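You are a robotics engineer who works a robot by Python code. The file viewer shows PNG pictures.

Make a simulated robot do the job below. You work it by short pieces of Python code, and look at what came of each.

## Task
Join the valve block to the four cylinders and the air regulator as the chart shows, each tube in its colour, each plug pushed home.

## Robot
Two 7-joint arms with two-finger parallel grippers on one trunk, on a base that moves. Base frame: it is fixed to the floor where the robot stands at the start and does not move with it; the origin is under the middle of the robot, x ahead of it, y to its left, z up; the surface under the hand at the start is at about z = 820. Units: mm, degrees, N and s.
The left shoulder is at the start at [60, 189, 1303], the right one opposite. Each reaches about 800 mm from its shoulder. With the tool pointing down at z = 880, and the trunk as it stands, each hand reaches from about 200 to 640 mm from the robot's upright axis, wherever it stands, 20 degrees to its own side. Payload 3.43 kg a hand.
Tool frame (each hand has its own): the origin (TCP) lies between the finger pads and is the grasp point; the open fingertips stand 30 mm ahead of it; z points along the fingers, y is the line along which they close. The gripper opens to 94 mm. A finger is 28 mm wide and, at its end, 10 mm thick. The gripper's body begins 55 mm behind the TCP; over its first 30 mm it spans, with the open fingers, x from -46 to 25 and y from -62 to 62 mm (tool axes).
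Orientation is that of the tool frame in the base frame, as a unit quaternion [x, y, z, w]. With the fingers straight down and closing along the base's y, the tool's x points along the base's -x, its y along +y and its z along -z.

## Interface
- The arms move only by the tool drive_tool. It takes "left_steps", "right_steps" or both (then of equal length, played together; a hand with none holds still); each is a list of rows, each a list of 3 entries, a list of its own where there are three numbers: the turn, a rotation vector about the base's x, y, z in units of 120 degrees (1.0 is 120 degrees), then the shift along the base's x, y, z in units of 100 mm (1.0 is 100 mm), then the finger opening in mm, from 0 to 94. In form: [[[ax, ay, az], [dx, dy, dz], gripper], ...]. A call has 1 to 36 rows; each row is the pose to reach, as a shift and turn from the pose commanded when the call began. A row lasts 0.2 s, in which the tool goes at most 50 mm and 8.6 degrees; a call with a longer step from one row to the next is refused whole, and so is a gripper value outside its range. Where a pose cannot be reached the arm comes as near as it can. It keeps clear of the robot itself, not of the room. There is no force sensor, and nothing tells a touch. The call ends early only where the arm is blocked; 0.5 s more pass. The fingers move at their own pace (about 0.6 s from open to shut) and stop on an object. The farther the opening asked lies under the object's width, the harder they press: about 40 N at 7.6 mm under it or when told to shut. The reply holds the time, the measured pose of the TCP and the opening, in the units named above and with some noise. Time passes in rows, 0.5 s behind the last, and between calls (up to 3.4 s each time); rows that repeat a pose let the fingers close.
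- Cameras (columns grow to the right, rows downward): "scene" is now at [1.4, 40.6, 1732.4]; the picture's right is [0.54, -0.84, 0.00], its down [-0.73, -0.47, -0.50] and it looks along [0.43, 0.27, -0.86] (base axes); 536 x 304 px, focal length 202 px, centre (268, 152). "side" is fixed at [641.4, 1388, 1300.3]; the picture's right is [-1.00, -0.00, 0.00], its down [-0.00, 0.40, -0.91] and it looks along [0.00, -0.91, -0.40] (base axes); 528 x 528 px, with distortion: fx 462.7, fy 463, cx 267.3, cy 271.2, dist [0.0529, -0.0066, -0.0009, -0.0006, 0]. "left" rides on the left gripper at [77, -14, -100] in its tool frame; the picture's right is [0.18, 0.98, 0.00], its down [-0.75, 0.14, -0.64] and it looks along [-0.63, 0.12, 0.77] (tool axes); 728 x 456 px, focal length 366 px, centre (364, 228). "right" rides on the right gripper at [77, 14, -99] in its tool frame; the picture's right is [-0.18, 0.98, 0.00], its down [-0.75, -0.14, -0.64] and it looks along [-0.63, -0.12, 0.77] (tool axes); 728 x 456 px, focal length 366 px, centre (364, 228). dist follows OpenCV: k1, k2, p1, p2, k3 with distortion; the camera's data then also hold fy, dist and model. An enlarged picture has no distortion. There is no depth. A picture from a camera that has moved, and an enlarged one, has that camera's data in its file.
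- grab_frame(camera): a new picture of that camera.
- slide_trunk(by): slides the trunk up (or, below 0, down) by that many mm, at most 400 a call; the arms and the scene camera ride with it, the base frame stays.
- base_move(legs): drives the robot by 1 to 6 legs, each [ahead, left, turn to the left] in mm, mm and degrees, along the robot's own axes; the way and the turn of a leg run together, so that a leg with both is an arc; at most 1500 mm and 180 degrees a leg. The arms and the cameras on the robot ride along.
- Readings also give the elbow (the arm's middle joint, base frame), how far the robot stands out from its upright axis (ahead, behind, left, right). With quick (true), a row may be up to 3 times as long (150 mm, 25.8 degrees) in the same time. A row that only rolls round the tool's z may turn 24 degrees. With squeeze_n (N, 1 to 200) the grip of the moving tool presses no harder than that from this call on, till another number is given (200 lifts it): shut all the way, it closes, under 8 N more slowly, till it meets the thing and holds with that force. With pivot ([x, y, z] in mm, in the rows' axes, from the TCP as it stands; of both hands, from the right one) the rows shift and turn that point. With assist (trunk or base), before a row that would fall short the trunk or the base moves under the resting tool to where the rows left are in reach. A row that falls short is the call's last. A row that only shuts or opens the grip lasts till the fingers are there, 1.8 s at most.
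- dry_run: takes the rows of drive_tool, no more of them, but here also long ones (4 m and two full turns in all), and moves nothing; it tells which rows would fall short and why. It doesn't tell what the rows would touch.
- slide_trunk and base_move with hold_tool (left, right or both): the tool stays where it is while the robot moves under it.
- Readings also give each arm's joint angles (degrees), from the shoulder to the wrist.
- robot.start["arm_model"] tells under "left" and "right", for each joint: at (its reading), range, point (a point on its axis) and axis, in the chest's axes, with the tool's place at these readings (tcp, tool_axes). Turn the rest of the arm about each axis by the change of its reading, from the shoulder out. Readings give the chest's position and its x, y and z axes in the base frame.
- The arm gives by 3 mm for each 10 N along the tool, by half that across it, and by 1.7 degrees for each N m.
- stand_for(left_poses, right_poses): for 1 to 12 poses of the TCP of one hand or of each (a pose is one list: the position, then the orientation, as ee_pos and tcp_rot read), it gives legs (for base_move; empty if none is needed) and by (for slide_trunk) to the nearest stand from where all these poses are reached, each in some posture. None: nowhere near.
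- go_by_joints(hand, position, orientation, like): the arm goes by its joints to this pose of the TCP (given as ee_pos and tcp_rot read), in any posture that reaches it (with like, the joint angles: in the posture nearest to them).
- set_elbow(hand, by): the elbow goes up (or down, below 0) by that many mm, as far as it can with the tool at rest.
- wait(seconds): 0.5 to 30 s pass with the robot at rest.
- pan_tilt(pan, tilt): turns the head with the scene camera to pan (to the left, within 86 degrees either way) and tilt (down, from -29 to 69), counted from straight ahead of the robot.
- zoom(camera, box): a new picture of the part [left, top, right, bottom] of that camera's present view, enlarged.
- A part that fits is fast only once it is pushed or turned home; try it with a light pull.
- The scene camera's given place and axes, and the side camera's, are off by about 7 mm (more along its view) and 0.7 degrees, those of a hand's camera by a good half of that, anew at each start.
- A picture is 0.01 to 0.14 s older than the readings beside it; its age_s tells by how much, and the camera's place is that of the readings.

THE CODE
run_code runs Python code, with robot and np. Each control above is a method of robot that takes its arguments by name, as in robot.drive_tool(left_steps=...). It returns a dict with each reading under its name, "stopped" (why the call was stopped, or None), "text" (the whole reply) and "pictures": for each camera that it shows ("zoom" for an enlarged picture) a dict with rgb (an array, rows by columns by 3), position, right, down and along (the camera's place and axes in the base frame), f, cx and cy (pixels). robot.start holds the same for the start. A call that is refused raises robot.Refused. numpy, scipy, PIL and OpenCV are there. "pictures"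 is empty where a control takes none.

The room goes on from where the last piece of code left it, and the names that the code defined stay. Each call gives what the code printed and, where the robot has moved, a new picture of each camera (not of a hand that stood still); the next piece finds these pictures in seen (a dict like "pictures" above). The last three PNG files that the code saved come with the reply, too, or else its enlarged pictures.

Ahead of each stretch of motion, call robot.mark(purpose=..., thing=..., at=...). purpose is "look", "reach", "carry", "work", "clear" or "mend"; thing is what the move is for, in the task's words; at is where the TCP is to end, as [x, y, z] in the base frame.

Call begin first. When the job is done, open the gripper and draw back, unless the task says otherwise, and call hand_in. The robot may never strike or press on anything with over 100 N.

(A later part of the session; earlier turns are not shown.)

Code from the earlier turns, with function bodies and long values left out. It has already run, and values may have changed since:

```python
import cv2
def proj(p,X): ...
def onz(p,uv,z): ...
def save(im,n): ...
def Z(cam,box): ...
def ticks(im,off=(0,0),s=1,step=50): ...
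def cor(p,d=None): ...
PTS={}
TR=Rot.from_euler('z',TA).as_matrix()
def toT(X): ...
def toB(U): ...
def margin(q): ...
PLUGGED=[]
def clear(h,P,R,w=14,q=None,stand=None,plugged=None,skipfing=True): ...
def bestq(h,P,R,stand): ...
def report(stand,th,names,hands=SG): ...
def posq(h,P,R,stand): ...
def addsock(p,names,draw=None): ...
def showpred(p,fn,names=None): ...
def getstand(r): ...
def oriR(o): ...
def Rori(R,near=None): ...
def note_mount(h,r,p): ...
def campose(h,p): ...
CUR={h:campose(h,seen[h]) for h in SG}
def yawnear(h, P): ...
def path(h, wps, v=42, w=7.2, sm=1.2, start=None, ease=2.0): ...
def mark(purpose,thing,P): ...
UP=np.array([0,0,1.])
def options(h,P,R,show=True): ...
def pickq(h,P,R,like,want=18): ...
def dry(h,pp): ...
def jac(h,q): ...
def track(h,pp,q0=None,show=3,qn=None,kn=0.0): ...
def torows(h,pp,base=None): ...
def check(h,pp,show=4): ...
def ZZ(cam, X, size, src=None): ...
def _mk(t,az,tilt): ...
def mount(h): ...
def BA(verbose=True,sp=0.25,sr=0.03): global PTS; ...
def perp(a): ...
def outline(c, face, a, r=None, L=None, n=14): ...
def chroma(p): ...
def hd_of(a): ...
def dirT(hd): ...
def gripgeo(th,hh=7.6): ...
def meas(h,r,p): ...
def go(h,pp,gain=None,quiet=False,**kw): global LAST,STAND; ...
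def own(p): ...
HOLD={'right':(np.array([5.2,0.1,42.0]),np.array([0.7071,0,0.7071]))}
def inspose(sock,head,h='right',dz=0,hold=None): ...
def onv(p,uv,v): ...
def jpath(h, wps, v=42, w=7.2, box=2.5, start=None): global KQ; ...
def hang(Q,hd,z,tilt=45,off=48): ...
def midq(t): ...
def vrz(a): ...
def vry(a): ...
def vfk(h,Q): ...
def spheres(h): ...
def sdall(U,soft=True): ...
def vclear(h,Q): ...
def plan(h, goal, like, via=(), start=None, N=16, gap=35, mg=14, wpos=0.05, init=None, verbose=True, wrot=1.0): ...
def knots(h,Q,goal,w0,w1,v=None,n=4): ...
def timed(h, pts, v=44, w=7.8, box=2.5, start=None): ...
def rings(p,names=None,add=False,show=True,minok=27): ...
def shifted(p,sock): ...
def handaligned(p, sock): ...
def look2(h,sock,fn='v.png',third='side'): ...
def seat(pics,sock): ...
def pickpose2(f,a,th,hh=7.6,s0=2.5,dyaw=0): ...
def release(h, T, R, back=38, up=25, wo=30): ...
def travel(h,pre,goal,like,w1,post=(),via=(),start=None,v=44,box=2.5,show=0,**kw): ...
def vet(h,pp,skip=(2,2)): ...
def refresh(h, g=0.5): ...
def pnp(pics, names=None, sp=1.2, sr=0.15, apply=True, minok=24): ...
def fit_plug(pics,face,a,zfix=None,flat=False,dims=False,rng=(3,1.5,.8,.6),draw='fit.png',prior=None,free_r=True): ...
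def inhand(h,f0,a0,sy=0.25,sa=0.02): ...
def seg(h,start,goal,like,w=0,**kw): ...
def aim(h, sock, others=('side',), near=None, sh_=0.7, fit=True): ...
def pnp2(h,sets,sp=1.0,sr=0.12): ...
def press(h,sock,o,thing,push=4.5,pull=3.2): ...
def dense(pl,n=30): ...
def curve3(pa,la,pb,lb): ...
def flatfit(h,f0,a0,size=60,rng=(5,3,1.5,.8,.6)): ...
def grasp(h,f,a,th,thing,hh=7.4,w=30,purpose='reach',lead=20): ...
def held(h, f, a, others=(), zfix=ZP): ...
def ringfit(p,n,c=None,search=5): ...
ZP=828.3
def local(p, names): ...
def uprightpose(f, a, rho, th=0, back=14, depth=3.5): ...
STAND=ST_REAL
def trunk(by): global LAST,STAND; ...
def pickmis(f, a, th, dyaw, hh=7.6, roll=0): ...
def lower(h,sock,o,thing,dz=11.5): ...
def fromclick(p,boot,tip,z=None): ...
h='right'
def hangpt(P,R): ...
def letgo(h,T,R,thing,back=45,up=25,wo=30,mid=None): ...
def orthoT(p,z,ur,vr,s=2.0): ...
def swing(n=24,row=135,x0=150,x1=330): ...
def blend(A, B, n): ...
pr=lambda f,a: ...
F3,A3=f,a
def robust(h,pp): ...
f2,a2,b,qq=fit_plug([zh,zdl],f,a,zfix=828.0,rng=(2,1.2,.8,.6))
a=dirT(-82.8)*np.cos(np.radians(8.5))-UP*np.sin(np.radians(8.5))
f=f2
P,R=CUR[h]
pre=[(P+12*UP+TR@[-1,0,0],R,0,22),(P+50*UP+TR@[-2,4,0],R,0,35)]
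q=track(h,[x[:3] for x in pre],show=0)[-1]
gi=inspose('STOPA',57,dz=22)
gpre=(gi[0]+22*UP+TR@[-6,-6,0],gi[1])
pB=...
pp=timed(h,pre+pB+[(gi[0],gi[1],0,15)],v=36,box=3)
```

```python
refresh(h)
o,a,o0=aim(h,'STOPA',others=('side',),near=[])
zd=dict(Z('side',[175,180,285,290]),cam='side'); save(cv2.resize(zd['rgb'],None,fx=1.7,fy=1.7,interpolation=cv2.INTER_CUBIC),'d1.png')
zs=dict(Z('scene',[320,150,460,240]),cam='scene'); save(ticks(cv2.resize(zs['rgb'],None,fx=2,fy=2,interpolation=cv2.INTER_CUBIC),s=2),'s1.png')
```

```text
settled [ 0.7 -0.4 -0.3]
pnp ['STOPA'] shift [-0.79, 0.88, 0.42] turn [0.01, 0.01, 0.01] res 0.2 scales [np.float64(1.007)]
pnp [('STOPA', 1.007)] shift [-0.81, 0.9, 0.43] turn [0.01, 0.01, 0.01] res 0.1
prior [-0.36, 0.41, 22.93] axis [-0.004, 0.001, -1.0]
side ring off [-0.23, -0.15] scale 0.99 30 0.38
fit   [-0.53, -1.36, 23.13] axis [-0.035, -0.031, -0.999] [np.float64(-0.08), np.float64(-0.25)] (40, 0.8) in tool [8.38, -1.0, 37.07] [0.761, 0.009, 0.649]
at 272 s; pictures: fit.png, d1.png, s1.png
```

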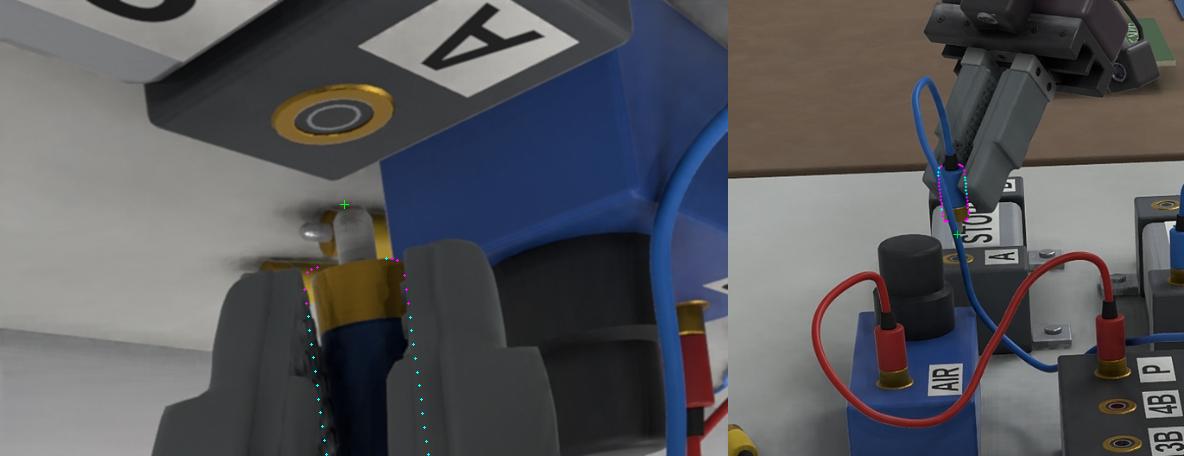

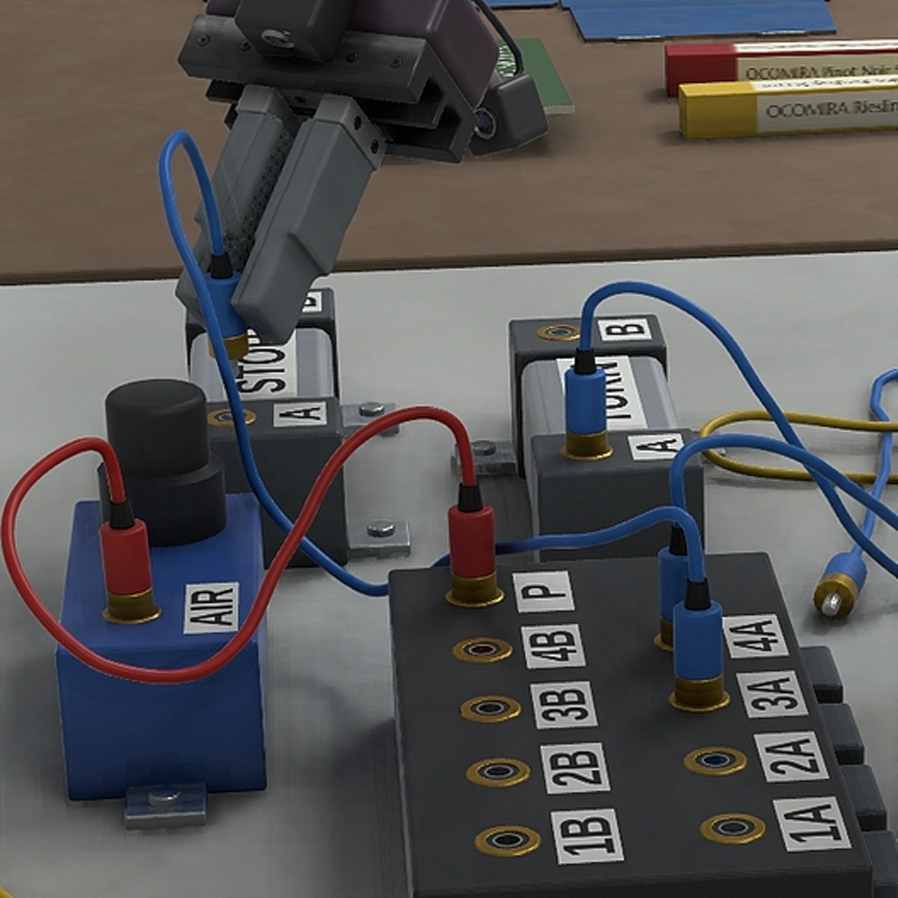

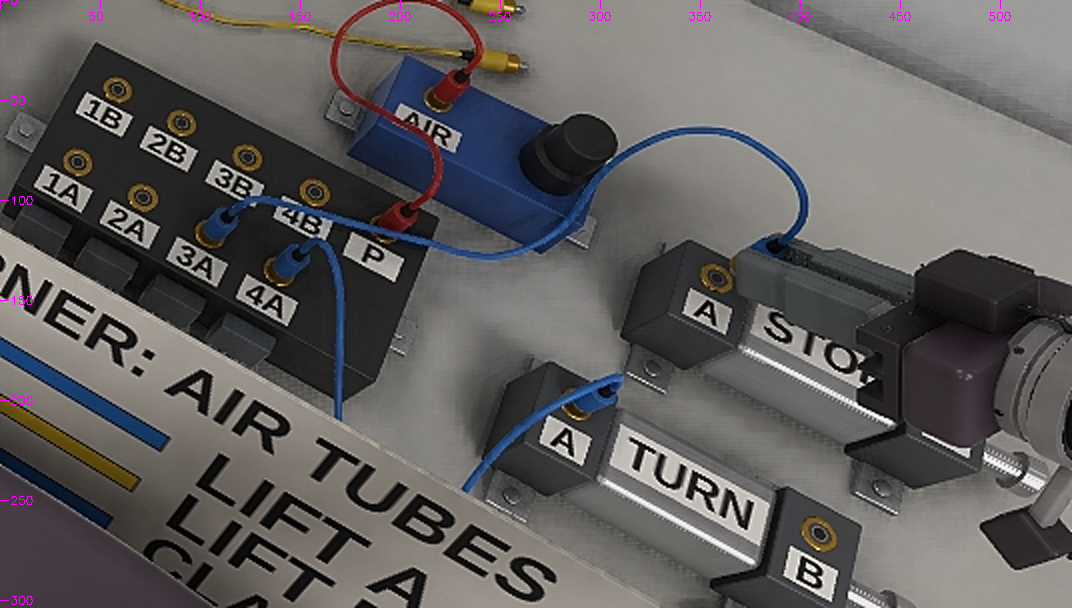

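```python
def aim2(h,sock,tip=None,y0=0.1,rng=(0.7,.5,.4),sh_=0.6,sa=0.02,others=()):
    P,R=CUR[h]; zh=own(ZZ(h,PTS[sock]+16*UP,64)); pics=[zh]
    for c in others:
        q=shifted(ZZ(c,PTS[sock]+18*UP,60),sock)
        if q is not None: pics.append(q)
    f0=P+R@np.array([HOLD[h][0][0],y0,HOLD[h][0][2]]); a0=R@HOLD[h][1]; c=cor(zh)
    def pr(f,a):
        r=np.r_[((f-f0)@R)/[sh_,0.2,sh_],(a@R)[1]/0.008,(a-a0)/sa]
        return r if tip is None else np.r_[r,(proj(c,f+9.5*a)-np.array(tip))/1.0]
    f,a,rl,qq=fit_plug(pics,f0,a0,rng=rng,prior=pr)
    print('off',((f-PTS[sock])@TR).round(2).tolist(),'axis',(a@TR).round(3).tolist(),'in tool',((f-P)@R).round(2).tolist(),(a@R).round(3).tolist(),rl,qq); return f-PTS[sock]
o=aim2(h,'STOPA',tip=(353,209))
```

```text
off [-0.5, 0.67, 23.38] axis [-0.008, -0.013, -1.0] in tool [7.03, 0.09, 38.16] [0.741, -0.004, 0.671] [np.float64(-0.07)] (16, 1.23)
at 272 s; pictures: fit.png
```

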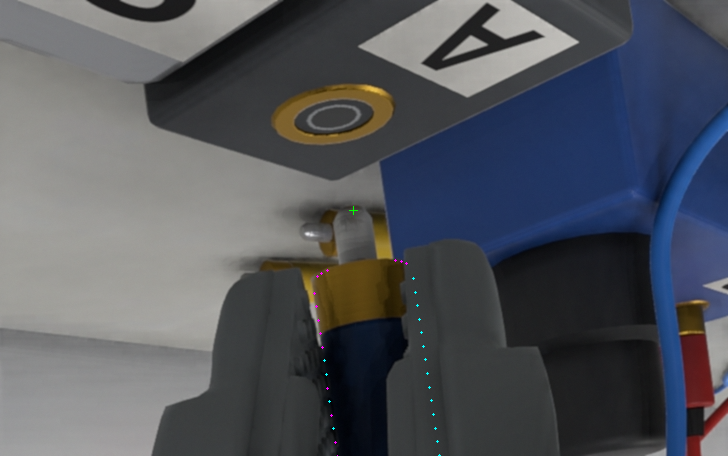

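```python
T,Rr,ok=press(h,'STOPA',o,'blue tube plug',pull=2.6); print(ok)
```

```text
t 273.7 at [484.9 313.6 897.4] err [-0.5 -1.   3.7] [0.43, -0.39, -0.03] grip 12.3 q [  35.   80.   -1.   72. -116.  -55.   37.] chest z 1235.3 []
pressed: hand is [-0.5 -1.  -0.8] from the seat
t 274.2 at [484.9 313.6 904.5] err [ 0.6 -1.1 -3.3] [0.01, 0.04, -0.14] grip 12.3 q [  35.   80.   -1.   73. -116.  -54.   37.] chest z 1236.4 []
True
at 274 s; pictures: scene, right, side
```

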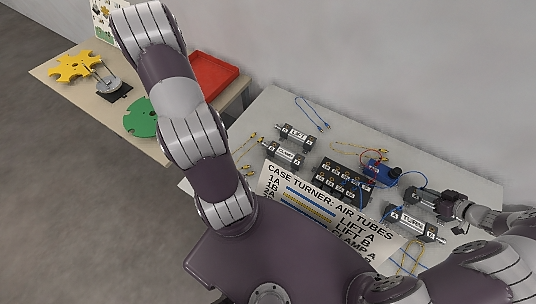

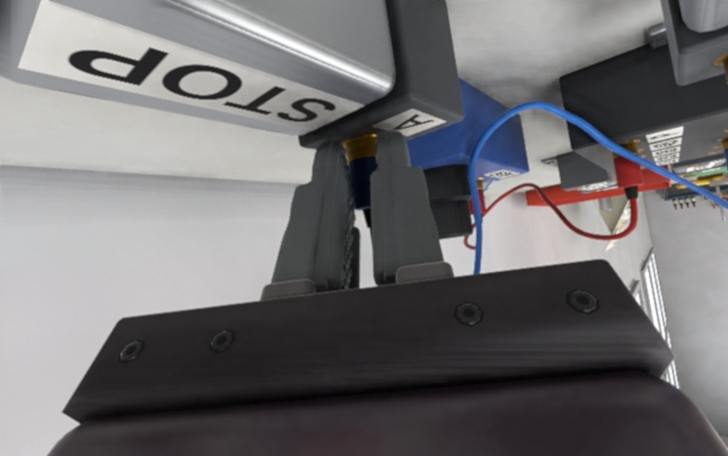

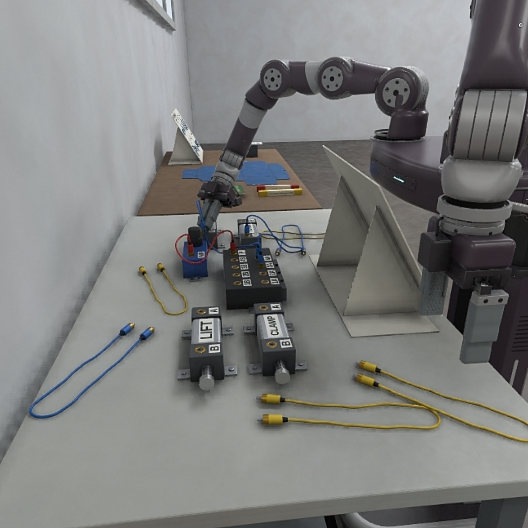

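```python
look2(h,'STOPA')
zd=local(dict(Z('side',[266,216,310,260]),cam='side'),['TURNB']); save(ticks(cv2.resize(zd['rgb'],None,fx=2,fy=2,interpolation=cv2.INTER_CUBIC),s=2,step=25),'d1.png')
```

```text
at 274 s; pictures: v.png, d1.png
```

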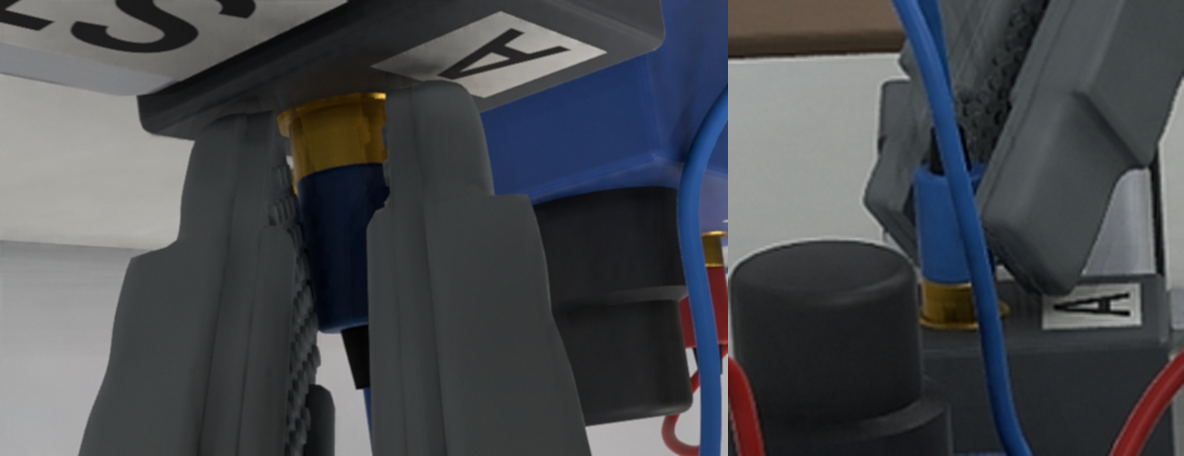

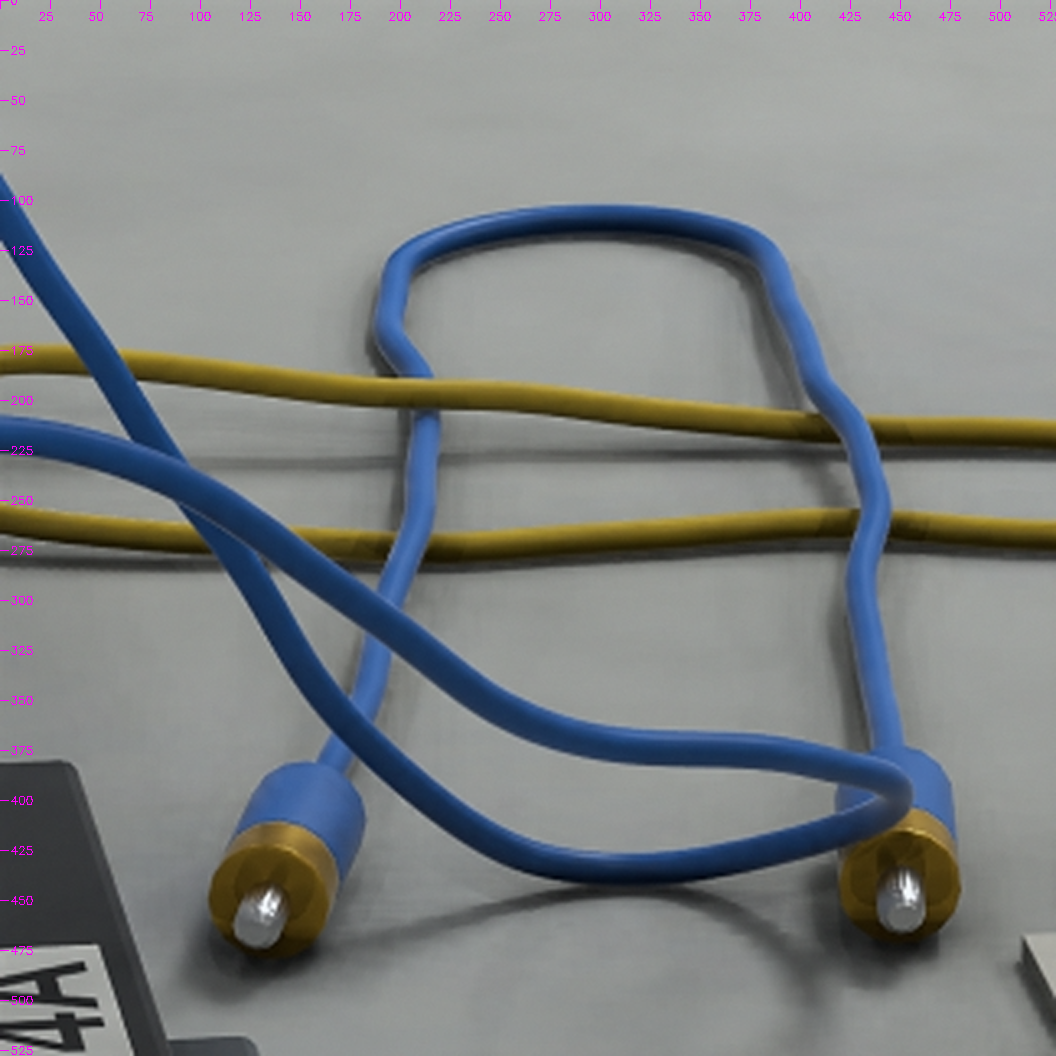

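```python
PLUGGED.append('STOPA')
_,_,hold44=pickpose2(F3,dirT(0),44,8.1)
for s in ('2A','CLAMPA'):
    for hd in (-120,-90,-75,-60,-45,-30,-15,0,15,30,45,60,90,120):
        Pi,Ri=inspose(s,hd,dz=0,hold=hold44); op=options(h,Pi,Ri,show=False)
        if op:
            k=max(op,key=lambda k:margin(op[k])); c=clear(h,Pi,Ri,26,op[k],STAND); print(s,hd,op[k].round(),round(margin(op[k])),c)
f,a,b,qq=fit_plug([zd],onz(cor(zd),(451,438),ZP),dirT(80),zfix=ZP,flat=True,rng=(2,1.2,.8)); print(toT(f),hd_of(a),b,qq); F2,A2=f,a
```

```text
2A -120 [ -37.   89.   25.    4.  163. -105.  -21.] 1 {'fing': (4, 'block'), 'body': (55, 'block'), 'cam': (43, 'lift'), 'wrist': (90, 'clamp'), 'arm': (8, 'chart')}
2A -90 [-45.  76.   9.  60. 148. -73. -24.] 16 {'fing': (4, 'block'), 'body': (56, 'block'), 'cam': (41, 'clamp'), 'wrist': (84, 'clamp'), 'arm': (76, 'chart')}
2A -75 [-48.  70.  14.  71. 138. -63. -24.] 26 {'fing': (4, 'block'), 'body': (55, 'block'), 'cam': (41, 'clamp'), 'wrist': (79, 'chart'), 'arm': (50, 'chart')}
2A -60 [-51.  64.  19.  80. 124. -54. -21.] 40 {'fing': (4, 'block'), 'body': (46, 'chart'), 'cam': (46, 'clamp'), 'wrist': (34, 'chart'), 'arm': (22, 'chart')}
2A -45 [-52.  53.  34.  81. 108. -49. -16.] 56 {'fing': (4, 'block'), 'body': (30, 'chart'), 'cam': (21, 'chart'), 'wrist': (-1, 'chart'), 'arm': (-8, 'chart')}
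2A -30 [-52.  49.  39.  89.  87. -46.  -6.] 56 {'fing': (4, 'block'), 'body': (23, 'chart'), 'cam': (-5, 'chart'), 'wrist': (-24, 'chart'), 'arm': (-34, 'chart')}
2A -15 [-50.  46.  42.  96.  62. -48.   5.] 51 {'fing': (4, 'block'), 'body': (24, 'chart'), 'cam': (-21, 'chart'), 'wrist': (-25, 'chart'), 'arm': (-51, 'chart')}
2A 0 [-45.  42.  47. 100.  39. -53.   9.] 47 {'fing': (4, 'block'), 'body': (33, 'chart'), 'cam': (-29, 'chart'), 'wrist': (-30, 'chart'), 'arm': (-57, 'chart')}
2A 15 [-36.  40.  51. 102.  18. -59.   6.] 44 {'fing': (4, 'block'), 'body': (24, 'chart'), 'cam': (-28, 'chart'), 'wrist': (-25, 'chart'), 'arm': (-51, 'chart')}
2A 30 [-25.  42.  50. 105.  -4. -62.  -2.] 42 {'fing': (1, 'p3A'), 'body': (23, 'chart'), 'cam': (-19, 'chart'), 'wrist': (-24, 'chart'), 'arm': (-34, 'chart')}
2A 45 [-14.  43.  46. 104. -26. -58.  -8.] 43 {'fing': (-3, 'p3A'), 'body': (19, 'p4A'), 'cam': (1, 'chart'), 'wrist': (-1, 'chart'), 'arm': (-7, 'chart')}
2A 60 [ -6.  44.  45.  99. -48. -51.  -8.] 48 {'fing': (-4, 'p3A'), 'body': (14, 'p4A'), 'cam': (31, 'chart'), 'wrist': (34, 'chart'), 'arm': (29, 'chart')}
2A 90 [ -1.  53.  32.  89. -94. -46.   8.] 58 {'fing': (4, 'block'), 'body': (14, 'p4A'), 'cam': (41, 'block'), 'wrist': (55, 'p4A'), 'arm': (114, 'chart')}
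2A 120 [  -4.   70.    9.   82. -129.  -57.   22.] 35 {'fing': (-4, 'p3A'), 'body': (14, 'p4A'), 'cam': (0, 'pP'), 'wrist': (43, 'pP'), 'arm': (135, 'chart')}
CLAMPA -45 [-62.  82.   9.  48. 132. -68. -44.] 32 {'fing': (4, 'clamp'), 'body': (46, 'chart'), 'cam': (59, 'clamp'), 'wrist': (44, 'chart'), 'arm': (-15, 'chart')}
CLAMPA -30 [-63.  68.  23.  57. 119. -55. -40.] 45 {'fing': (4, 'clamp'), 'body': (39, 'chart'), 'cam': (23, 'chart'), 'wrist': (2, 'chart'), 'arm': (-28, 'chart')}
CLAMPA -15 [-62.  58.  34.  64. 101. -46. -34.] 60 {'fing': (4, 'clamp'), 'body': (40, 'chart'), 'cam': (-5, 'chart'), 'wrist': (-19, 'chart'), 'arm': (-42, 'chart')}
CLAMPA 0 [-60.  52.  38.  74.  76. -40. -22.] 57 {'fing': (4, 'clamp'), 'body': (49, 'chart'), 'cam': (-13, 'chart'), 'wrist': (-25, 'chart'), 'arm': (-43, 'chart')}
CLAMPA 15 [-56.  52.  34.  86.  47. -40.  -8.] 60 {'fing': (4, 'clamp'), 'body': (40, 'chart'), 'cam': (-12, 'chart'), 'wrist': (-21, 'chart'), 'arm': (-35, 'chart')}
CLAMPA 30 [-49.  50.  37.  90.  21. -42.  -2.] 57 {'fing': (4, 'clamp'), 'body': (39, 'chart'), 'cam': (-3, 'chart'), 'wrist': (-14, 'chart'), 'arm': (-18, 'chart')}
CLAMPA 45 [-42.  51.  34.  93.  -3. -44.   0.] 54 {'fing': (4, 'clamp'), 'body': (46, 'chart'), 'cam': (17, 'chart'), 'wrist': (15, 'chart'), 'arm': (9, 'chart')}
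CLAMPA 60 [-34.  52.  33.  91. -27. -42.   3.] 56 {'fing': (4, 'clamp'), 'body': (55, 'block'), 'cam': (45, 'block'), 'wrist': (50, 'chart'), 'arm': (45, 'chart')}
CLAMPA 90 [-25.  54.  37.  71. -84. -41.  25.] 58 {'fing': (4, 'clamp'), 'body': (56, 'block'), 'cam': (24, 'p3A'), 'wrist': (78, 'p3A'), 'arm': (111, 'chart')}
CLAMPA 120 [ -23.   73.   17.   57. -123.  -58.   41.] 41 {'fing': (4, 'clamp'), 'body': (55, 'block'), 'cam': (41, 'block'), 'wrist': (83, 'block'), 'arm': (109, 'chart')}
[226.3 428.2 828.3] 80.6346309803931 [np.float64(-0.23)] (31, 0.47)
at 274 s; pictures: fit.png
```

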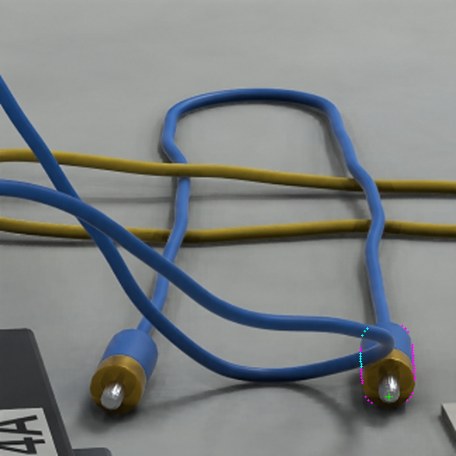

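```python
r=letgo(h,T,Rr,'blue tube plug in STOP A',back=48,up=14,wo=28)
TH=44; Pp,Rp,hold=pickpose2(F2,A2,TH,8.1); print(toT(Pp),clear(h,Pp,Rp,28)); options(h,Pp,Rp); print(); options(h,Pp+35*UP,Rp)
```

```text
DRY: every row is in reach
t 276.1 at [465.3 283.6 948.4] err [-1.9 -1.8 -0.7] [-0.08, 0.04, -0.1] grip 28.1 q [  39.   72.   -1.   78. -120.  -57.   38.] chest z 1236.6 []
[220.8 394.9 851.8] {'fing': (4, 'chart'), 'body': (40, 'table'), 'cam': (44, 'chart'), 'wrist': (83, 'table')}
   (1, 1, 1) [48. 40. 72. 66. 50. 45.  2.] psi 178 m 10 (5, 'chart')
   (1, 1, -1) [ 48.  71.  13. 110.  66.  37. -19.] psi 194 m 18 (5, 'chart')
   (-1, -1, 1) [  48.   71.   13.  110. -114.  -37.  161.] psi 194 m 11 (5, 'chart')
   (-1, -1, -1) [  48.   31.   91.   48. -135.  -51. -170.] psi 170 m 2 (5, 'chart')

   (1, 1, 1) [48. 33. 68. 76. 50. 45.  2.] psi 178 m 10 (5, 'chart')
   (1, 1, -1) [ 48.  71.   1. 122.  66.  37. -19.] psi 194 m 18 (5, 'chart')
   (-1, -1, 1) [  48.   71.    1.  122. -114.  -37.  161.] psi 194 m 11 (5, 'chart')
   (-1, -1, -1) [  48.   21.   92.   55. -136.  -52. -168.] psi 168 m 3 (5, 'chart')
at 276 s; pictures: scene, right, side
```

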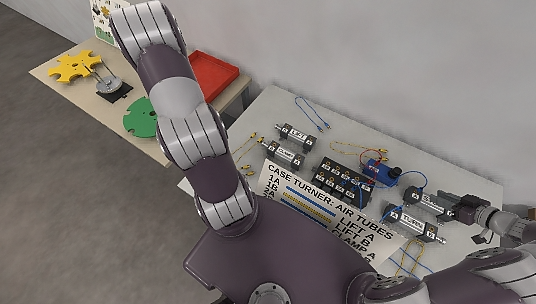

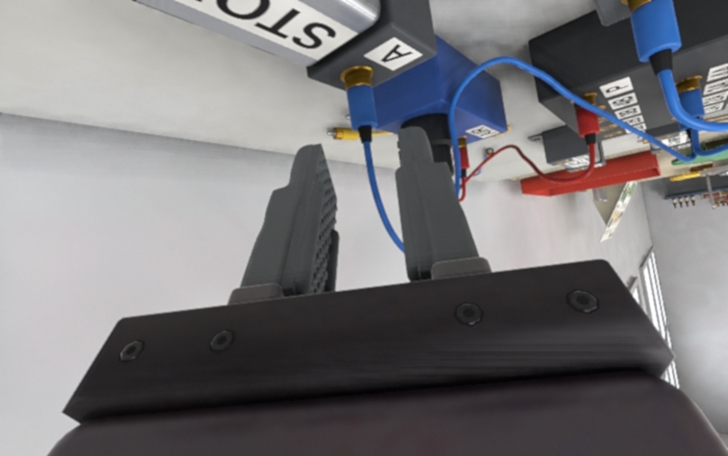

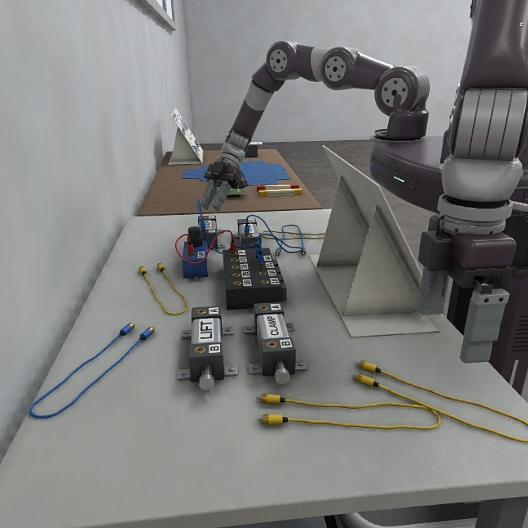

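```python
hov=(Pp+34*UP-3*A2,Rp)
best=None
for init in (None,[[42,55,10,90,-95,-25,20],[45,50,15,100,-55,15,0],[48,55,15,108,0,35,-15]],[[42,55,10,90,-70,-50,10],[45,50,15,105,0,-35,-15],[48,55,15,112,55,-5,-25]]):
    pp=travel(h,[],(Pp+65*UP-12*A2,Rp),[48,62,10,118,64,38,-15],28,post=[(hov[0],hov[1],28,22)],via=[toB((400,250,990)),toB((260,300,985))],N=18,gap=55,init=init,show=1)
    c=plan.cost; okk=robust(h,pp); print(len(pp),okk)
    if okk and (best is None or c<best[0]): best=(c,pp)
pp=best[1]; check(h,pp,show=3); print(vet(h,pp))
```

```text
plan cost 451 end q [ 50.  45.  37. 102.  53.  41.  -5.] margin 14.0 clear 41.0
[[ 465.  284.  948.   39.   73.   -1.   78. -120.  -57.   38.]
 [ 443.  255.  957.   41.   61.    4.   92. -106.  -40.   36.]
 [ 416.  253.  965.   38.   50.    8.  103.  -90.  -24.   35.]
 [ 378.  255.  971.   33.   43.   12.  110.  -71.   -8.   33.]
 [ 333.  259.  977.   30.   38.   15.  113.  -50.    6.   29.]
 [ 293.  273.  980.   29.   35.   18.  112.  -28.   17.   24.]
 [ 264.  295.  973.   32.   35.   21.  110.   -6.   24.   17.]
 [ 245.  320.  959.   37.   36.   25.  107.   15.   31.   10.]
 [ 233.  346.  939.   44.   40.   30.  104.   35.   36.    2.]
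 [ 219.  383.  917.   50.   45.   37.  102.   53.   41.   -5.]]
[([65.0, 37.0, -18.0], 0.73, 12), ([59.0, 39.0, -11.0], 0.73, 23), ([51.0, 44.0, -0.0], 0.74, 30)]
28 True
plan cost 451 end q [ 50.  48.  32. 106.  55.  40.  -7.] margin 15.0 clear 41.0
[[ 465.  284.  948.   39.   73.   -1.   78. -120.  -57.   38.]
 [ 444.  255.  957.   41.   61.    3.   93. -106.  -40.   36.]
 [ 416.  253.  965.   38.   51.    6.  105.  -90.  -23.   34.]
 [ 377.  254.  971.   33.   44.    9.  112.  -70.   -8.   32.]
 [ 332.  259.  977.   30.   40.   11.  115.  -50.    7.   29.]
 [ 293.  273.  980.   29.   37.   13.  115.  -27.   17.   23.]
 [ 264.  295.  974.   32.   37.   16.  113.   -5.   24.   16.]
 [ 245.  321.  959.   37.   39.   20.  110.   16.   30.    8.]
 [ 233.  346.  939.   44.   43.   25.  108.   36.   35.    1.]
 [ 219.  383.  917.   50.   48.   32.  106.   55.   40.   -7.]]
[([65.0, 37.0, -18.0], 0.73, 14), ([59.0, 39.0, -11.0], 0.74, 21), ([51.0, 44.0, -0.0], 0.73, 44)]
28 True
plan cost 537 end q [ 50.  64.   2. 124.  60.  38. -13.] margin 14.0 clear 41.0
[[ 465.  284.  948.   39.   73.   -1.   78. -120.  -57.   38.]
 [ 440.  256.  959.   44.   64.    1.   96.  -97.  -46.   30.]
 [ 415.  255.  969.   42.   55.    3.  111.  -71.  -37.   22.]
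 [ 382.  259.  975.   38.   49.    4.  123.  -42.  -31.   15.]
 [ 344.  265.  975.   33.   45.    3.  130.  -12.  -25.    8.]
 [ 310.  269.  974.   30.   44.    2.  133.   17.  -19.    1.]
 [ 284.  278.  967.   30.   45.    1.  133.   42.  -11.   -6.]
 [ 262.  310.  947.   34.   48.    0.  131.   55.    4.  -10.]
 [ 242.  345.  928.   41.   55.    1.  127.   59.   21.  -12.]
 [ 219.  383.  917.   50.   64.    2.  124.   60.   38.  -13.]]
[([65.0, 37.0, -18.0], 0.7, 12), ([62.0, 38.0, -14.0], 0.54, 17), ([50.0, 45.0, 2.0], 0.55, 18)]
29 True
0 [464. 280. 949.] [  26.   38. -125.] [  40.   72.   -1.   79. -119.  -56.   38.] ('fing', (36, 'pSTOPA'))
3 [442. 256. 957.] [  31.   23. -143.] [  41.   61.    3.   93. -106.  -39.   36.] ('fing', (55, 'stop'))
6 [408. 253. 966.] [  26.    6. -162.] [ 37.  49.   9. 106. -86. -20.  34.] ('fing', (63, 'turn'))
9 [360. 256. 973.] [  14.   -6. -180.] [ 32.  40.  14. 112. -68.  -2.  36.] ('fing', (69, 'turn'))
12 [309. 266. 979.] [ -0.  -9. 161.] [ 29.  49.  -7. 126. -43.  11.  32.] ('fing', (78, 'turn'))
15 [271. 289. 975.] [ -9.   0. 141.] [ 31.  50.  -9. 127. -12.  20.  20.] ('cam', (72, 'chart'))
18 [248. 316. 961.] [-10.  15. 122.] [ 36.  53.  -8. 126.  14.  26.   9.] ('cam', (72, 'chart'))
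21 [234. 343. 942.] [ -5.  30. 103.] [ 43.  58.  -5. 125.  37.  32.  -1.] ('fing', (67, 'chart'))
24 [222. 376. 917.] [ 5. 42. 84.] [ 49.  65.  -1. 125.  57.  37. -12.] ('fing', (24, 'chart'))
27 [220. 392. 886.] [ 7. 43. 81.] [ 49.  71.   2. 121.  65.  37. -18.] ('fing', (7, 'chart'))
rows 28 min margin 17 worst (7, 27, ('fing', (7, 'chart')))
rows 28 end q [ 49.  71.   2. 121.  65.  37. -18.] margin 17.0 clear 17.0 row 25 sphere 0
DRY: every row is in reach
True
at 276 s; pictures: scene, side
```

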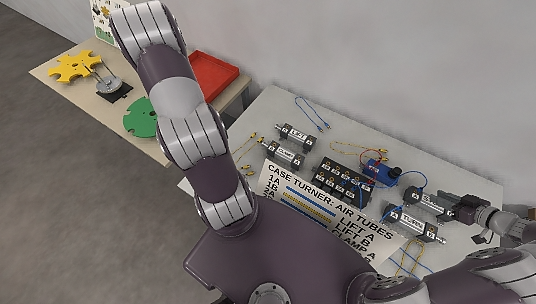

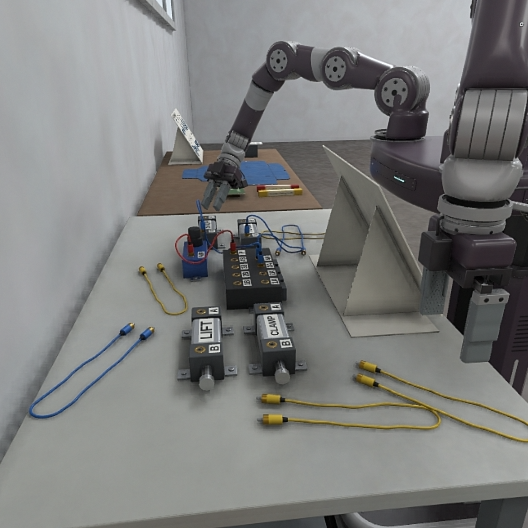

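```python
mark('reach','blue tube plug for 2A',hov[0]); r=go(h,pp,gain=0.8)
```

```text
t 281.9 at [222.  391.2 884.8] err [ 2.1 -1.  -1.3] [0.1, -0.17, 0.38] grip 28.1 q [ 48.  67.   8. 117.  63.  37. -16.] chest z 1236.6 []
at 282 s; pictures: scene, right, side
```

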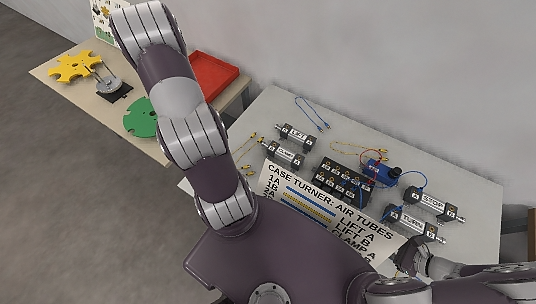

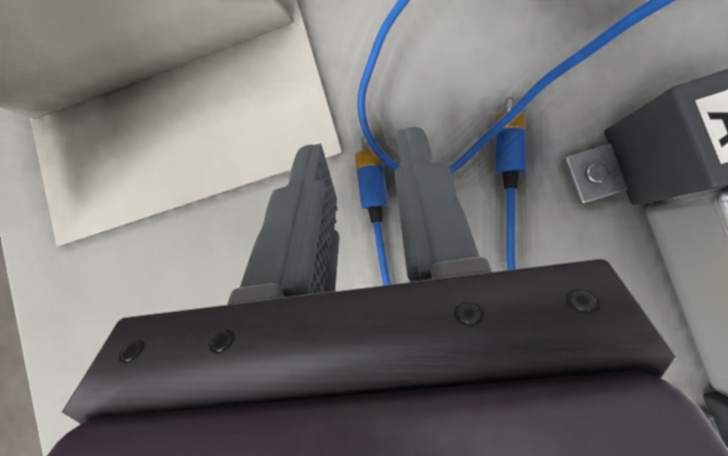

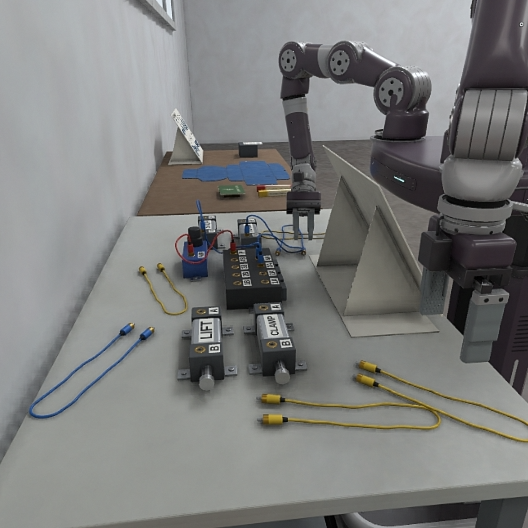

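```python
refresh(h); f,a=flatfit(h,F2,A2)
zd=local(dict(Z('side',[255,200,321,266]),cam='side'),['TURNB']); save(zd['rgb'],'d1.png')
```

```text
settled [ 0.3 -1.  -0.6]
plug [226.9 427.6 828.3] 80.7 [np.float64(-0.15)] (36, 0.2)
at 282 s; pictures: fit.png, d1.png
```

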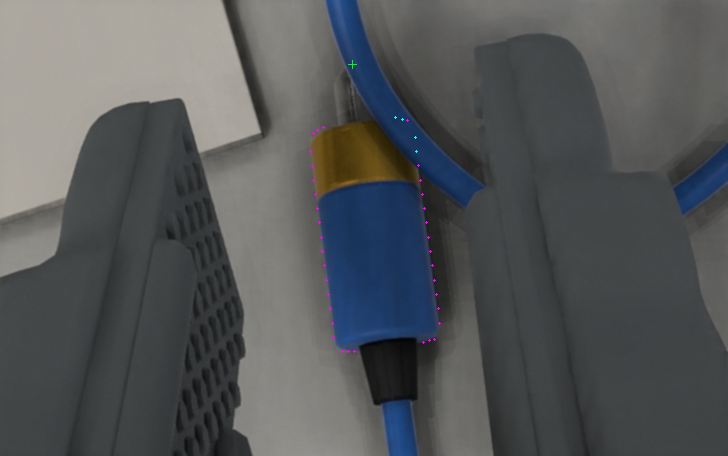

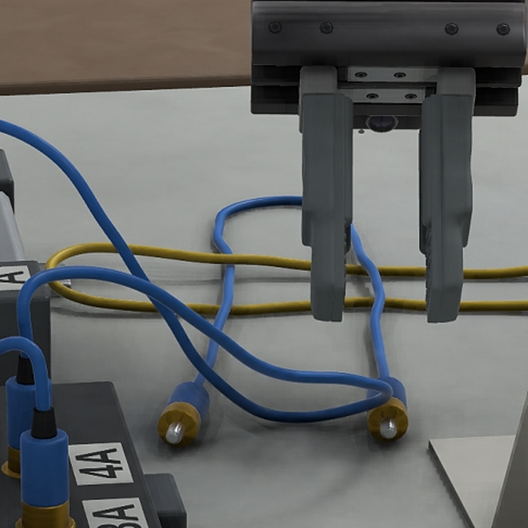

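```python
p=own(dict(robot.grab_frame(camera=h)['pictures'][h],cam=h))
curve3(p,[(670,0),(560,72),(500,125),(452,170),(398,168),(372,140),(362,95),(385,35),(405,2)],zd,[(80,175),(110,235),(160,310),(230,395),(260,414),(290,420),(350,410),(384,399),(391,392),(380,384),(330,378),(260,368),(200,335),(130,283)])
Pp,Rp,hold=pickpose2(f,a,TH,8.1)
for x in (-14.5,14.5):
    for y in (-24,-14,14,24): print(toT(Pp+Rp@[x,y,30]).round())
```

```text
(670, 0) [([323.0, 420.0, 902.0], np.float64(0.07), np.float64(0.4))]
(560, 72) [([305.0, 421.0, 872.0], np.float64(0.21), np.float64(0.5)), ([304.0, 421.0, 873.0], np.float64(0.94), np.float64(0.1))]
(500, 125) [([288.0, 415.0, 846.0], np.float64(0.31), np.float64(1.2)), ([284.0, 414.0, 854.0], np.float64(0.84), np.float64(1.7))]
(452, 170) [([266.0, 406.0, 825.0], np.float64(0.41), np.float64(1.7)), ([262.0, 404.0, 840.0], np.float64(0.76), np.float64(1.4))]
(398, 168) [([240.0, 415.0, 828.0], np.float64(0.52), np.float64(1.4)), ([238.0, 413.0, 840.0], np.float64(0.66), np.float64(1.6))]
(372, 140) [([231.0, 430.0, 837.0], np.float64(0.57), np.float64(0.6)), ([231.0, 428.0, 844.0], np.float64(0.62), np.float64(0.2))]
(362, 95) [([233.0, 450.0, 845.0], np.float64(0.58), np.float64(0.8)), ([233.0, 448.0, 850.0], np.float64(0.61), np.float64(0.3))]
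(385, 35) [([251.0, 471.0, 850.0], np.float64(0.52), np.float64(0.2)), ([249.0, 465.0, 860.0], np.float64(0.66), np.float64(1.0))]
(405, 2) [([264.0, 481.0, 853.0], np.float64(0.47), np.float64(1.5)), ([261.0, 473.0, 864.0], np.float64(0.71), np.float64(1.0))]
[199. 408. 820.]
[209. 407. 820.]
[237. 402. 820.]
[247. 401. 820.]
[203. 429. 840.]
[213. 427. 840.]
[240. 423. 840.]
[250. 421. 840.]
at 282 s; pictures: none, as the robot has not moved
```

```python
pp=[(Pp-11*a+21*UP,Rp,24),(Pp-16*a+9*UP,Rp,24),(Pp-15*a+1.8*UP,Rp,24),(Pp-9*a+0.8*UP,Rp,24),(Pp-3*a+0.5*UP,Rp,24),(Pp,Rp,24),(Pp,Rp,0)]
if 'every row' in dry(h,pp)['text']:
    mark('reach','blue tube plug for 2A',Pp); r=go(h,pp,gain=0.4); HOLD[h]=hold
    P,R=CUR[h]; print('C0 z',(P+R@[-14.5,0,30])[2].round(1))
```

```text
DRY: every row is in reach
t 284.0 at [221.6 394.8 853. ] err [0.4 1.2 2.8] [-0.01, -0.04, -0.17] grip 12.5 q [ 48.  72.  10. 112.  67.  37. -19.] chest z 1236.6 []
C0 z 821.3
at 284 s; pictures: scene, right, side
```

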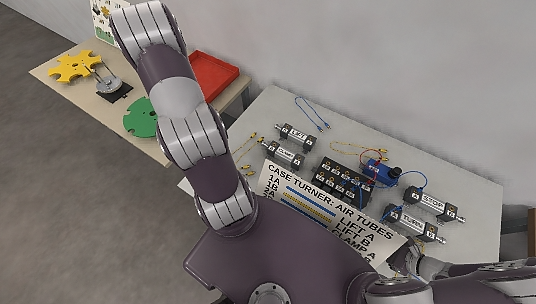

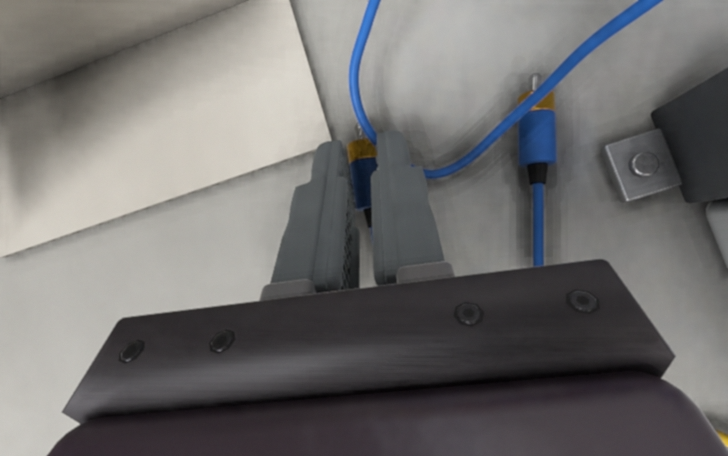

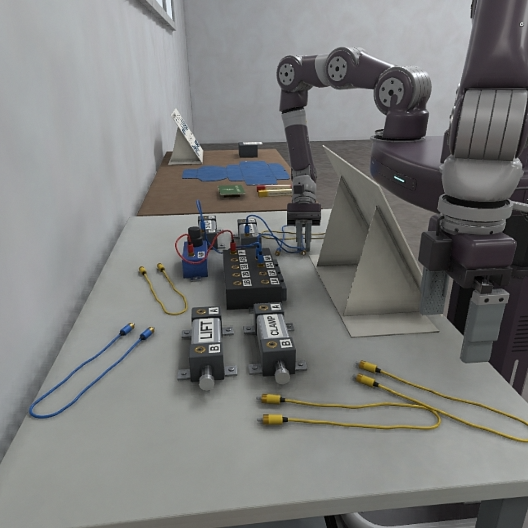

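```python
held(h,f,a)
zd=local(dict(Z('side',[266,216,310,260]),cam='side'),['TURNB']); save(zd['rgb'],'d1.png')
```

```text
in tool [5.44, -0.08, 40.66] [0.72, -0.008, 0.694] planned [7.93, 0.0, 40.4] [np.float64(-0.18)] (21, 0.62)
at 284 s; pictures: fit.png, d1.png
```

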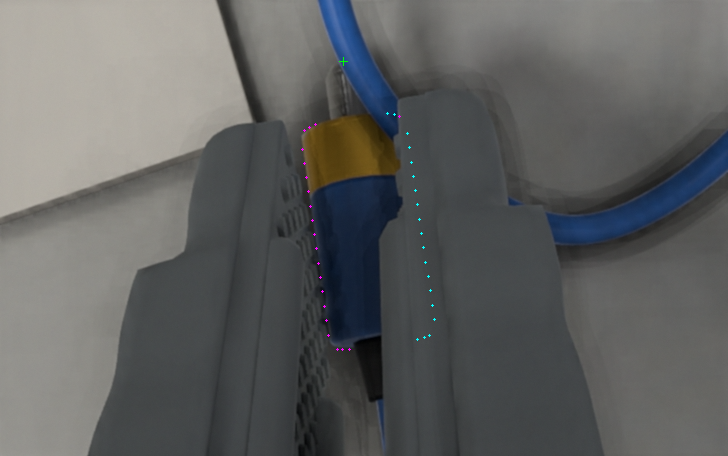

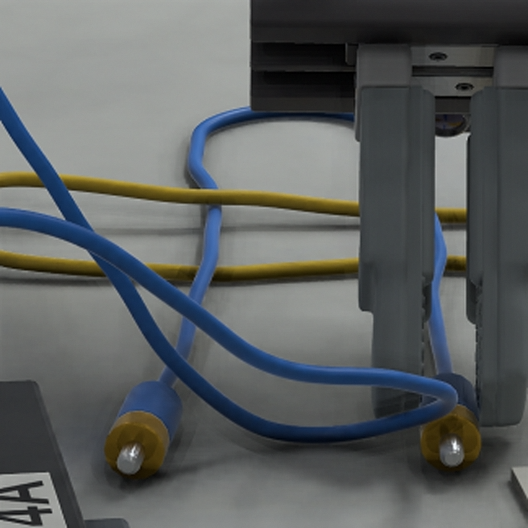

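```python
P,R=CUR[h]; HOLD[h]=(np.array([HOLD[h][0][0],0.1,HOLD[h][0][2]]),HOLD[h][1])
pre=[(P-5*a+2.5*UP,R,0,10),(P-22*a+7*UP,R,0,16),(P-45*a+40*UP,R,0,30)]
q=track(h,[x[:3] for x in pre],show=0)[-1]
g1=(toB((255,125,1200)),oriR([18,-25,92])); g2=(toB((255,105,1300)),oriR([22,-36,95]))
options(h,*g1); options(h,*g2)
p1,st1=seg(h,(pre[-1][0],R,0,q),g1,[55,10,10,115,10,20,20],via=[toB((230,250,1020))],wpos=0.1,N=12)
p2,st2=seg(h,st1,g2,[52,-3,12,105,-10,22,40],N=4); p2=[x[:3]+(17,) for x in p2]
pp=timed(h,pre+p1+p2,v=38,box=3)
check(h,pp,show=3); okk=vet(h,pp) and robust(h,pp)
```

```text
(1, -1, 1) [ 54.   7.   8. 119.  -1.  15.  35.] psi 134 m 25 (227, 'chart')
   (1, -1, 1) [ 54.  -5.  12. 111.  -9.  20.  38.] psi 118 m 13 (289, 'chart')
plan cost 121 end q [ 54.   1.  19. 112.  -1.  17.  35.] margin 17.0 clear 63.0
plan cost 17 end q [ 54.  -4.  11. 111.  -9.  20.  38.] margin 14.0 clear 157.0
0 [221. 393. 854.] [ 7. 43. 81.] [ 48.  72.  10. 112.  66.  37. -18.] ('fing', (7, 'chart'))
3 [217. 359. 881.] [ 7. 43. 81.] [ 53.  69.   6. 114.  54.  38. -10.] ('fing', (42, 'chart'))
6 [224. 295. 961.] [ 6. 31. 84.] [ 55.  53.   0. 122.  41.  35.   1.] ('fing', (110, 'chart'))
9 [ 235.  229. 1048.] [ 8. 12. 88.] [ 55.  37.  -6. 127.  27.  30.  14.] ('cam', (149, 'chart'))
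12 [ 247.  167. 1138.] [12. -9. 90.] [ 54.  24. -12. 130.  12.  24.  26.] ('cam', (195, 'chart'))
15 [ 254.  125. 1210.] [ 18. -25.  92.] [ 54.  18. -15. 130.  -2.  17.  35.] ('cam', (234, 'chart'))
18 [ 254.  114. 1260.] [ 20. -30.  94.] [ 54.  14. -18. 128.  -6.  19.  37.] ('cam', (265, 'chart'))
21 [ 255.  106. 1297.] [ 22. -36.  95.] [ 54.  12. -19. 127.  -9.  19.  39.] ('cam', (287, 'chart'))
22 [ 255.  105. 1300.] [ 22. -36.  95.] [ 54.  11. -19. 127. -10.  19.  39.] ('cam', (289, 'chart'))
rows 23 min margin 7 worst (7, 0, ('fing', (7, 'chart')))
rows 23 end q [ 54.  11. -19. 127. -10.  19.  39.] margin 7.0 clear 12.0 row 2 sphere 0
DRY: every row is in reach
[([-10.0, 19.0, 39.0], 0.63, 5), ([-8.0, 22.0, 38.0], 0.71, 5), ([-7.0, 25.0, 36.0], 0.94, 5)]
at 284 s; pictures: scene, side
```

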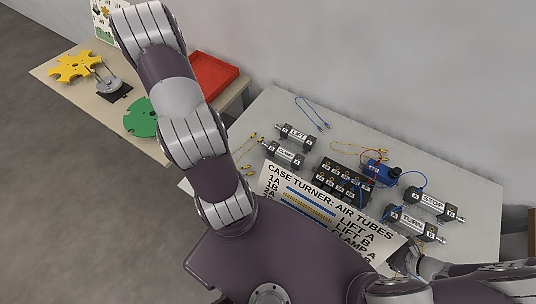

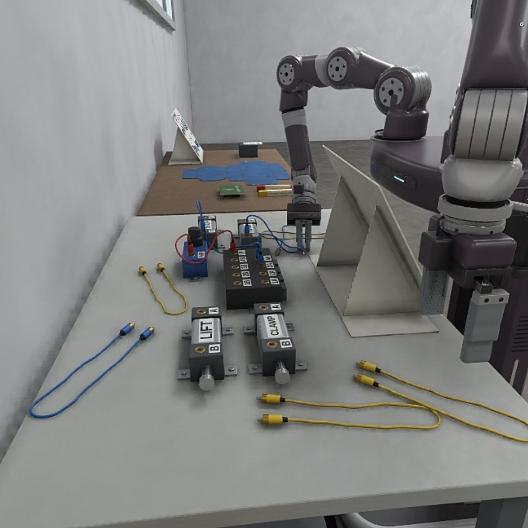

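```python
mark('carry','blue tube for 2A, drawn out of the pile',pp[-1][0]); r=go(h,pp,gain=0.8)
```

```text
t 288.9 at [ 253.9  105.3 1298.7] err [-1.4  0.4 -1.7] [-0.12, 0.03, -0.3] grip 12.5 q [ 54.   8. -14. 126. -10.  18.  40.] chest z 1236.0 []
at 289 s; pictures: scene, right, side
```

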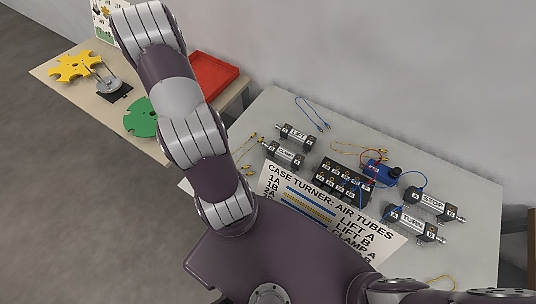

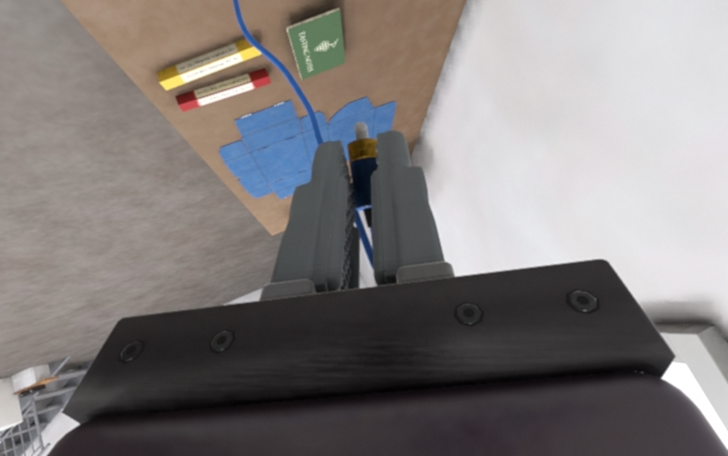

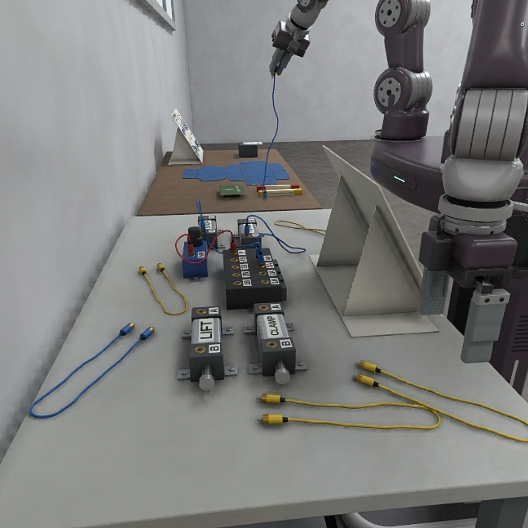

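```python
zs=local(dict(Z('scene',[370,190,536,304]),cam='scene'),['STOPB','TURNB']); zd=local(dict(Z('side',[240,160,340,260]),cam='side'),['TURNB'])
save(ticks(cv2.resize(zs['rgb'],None,fx=2,fy=2,interpolation=cv2.INTER_CUBIC),s=2),'s1.png'); save(ticks(cv2.resize(zd['rgb'],None,fx=1.7,fy=1.7,interpolation=cv2.INTER_CUBIC),s=1.7),'d1.png')
```

```text
at 294 s; pictures: s1.png, d1.png
```

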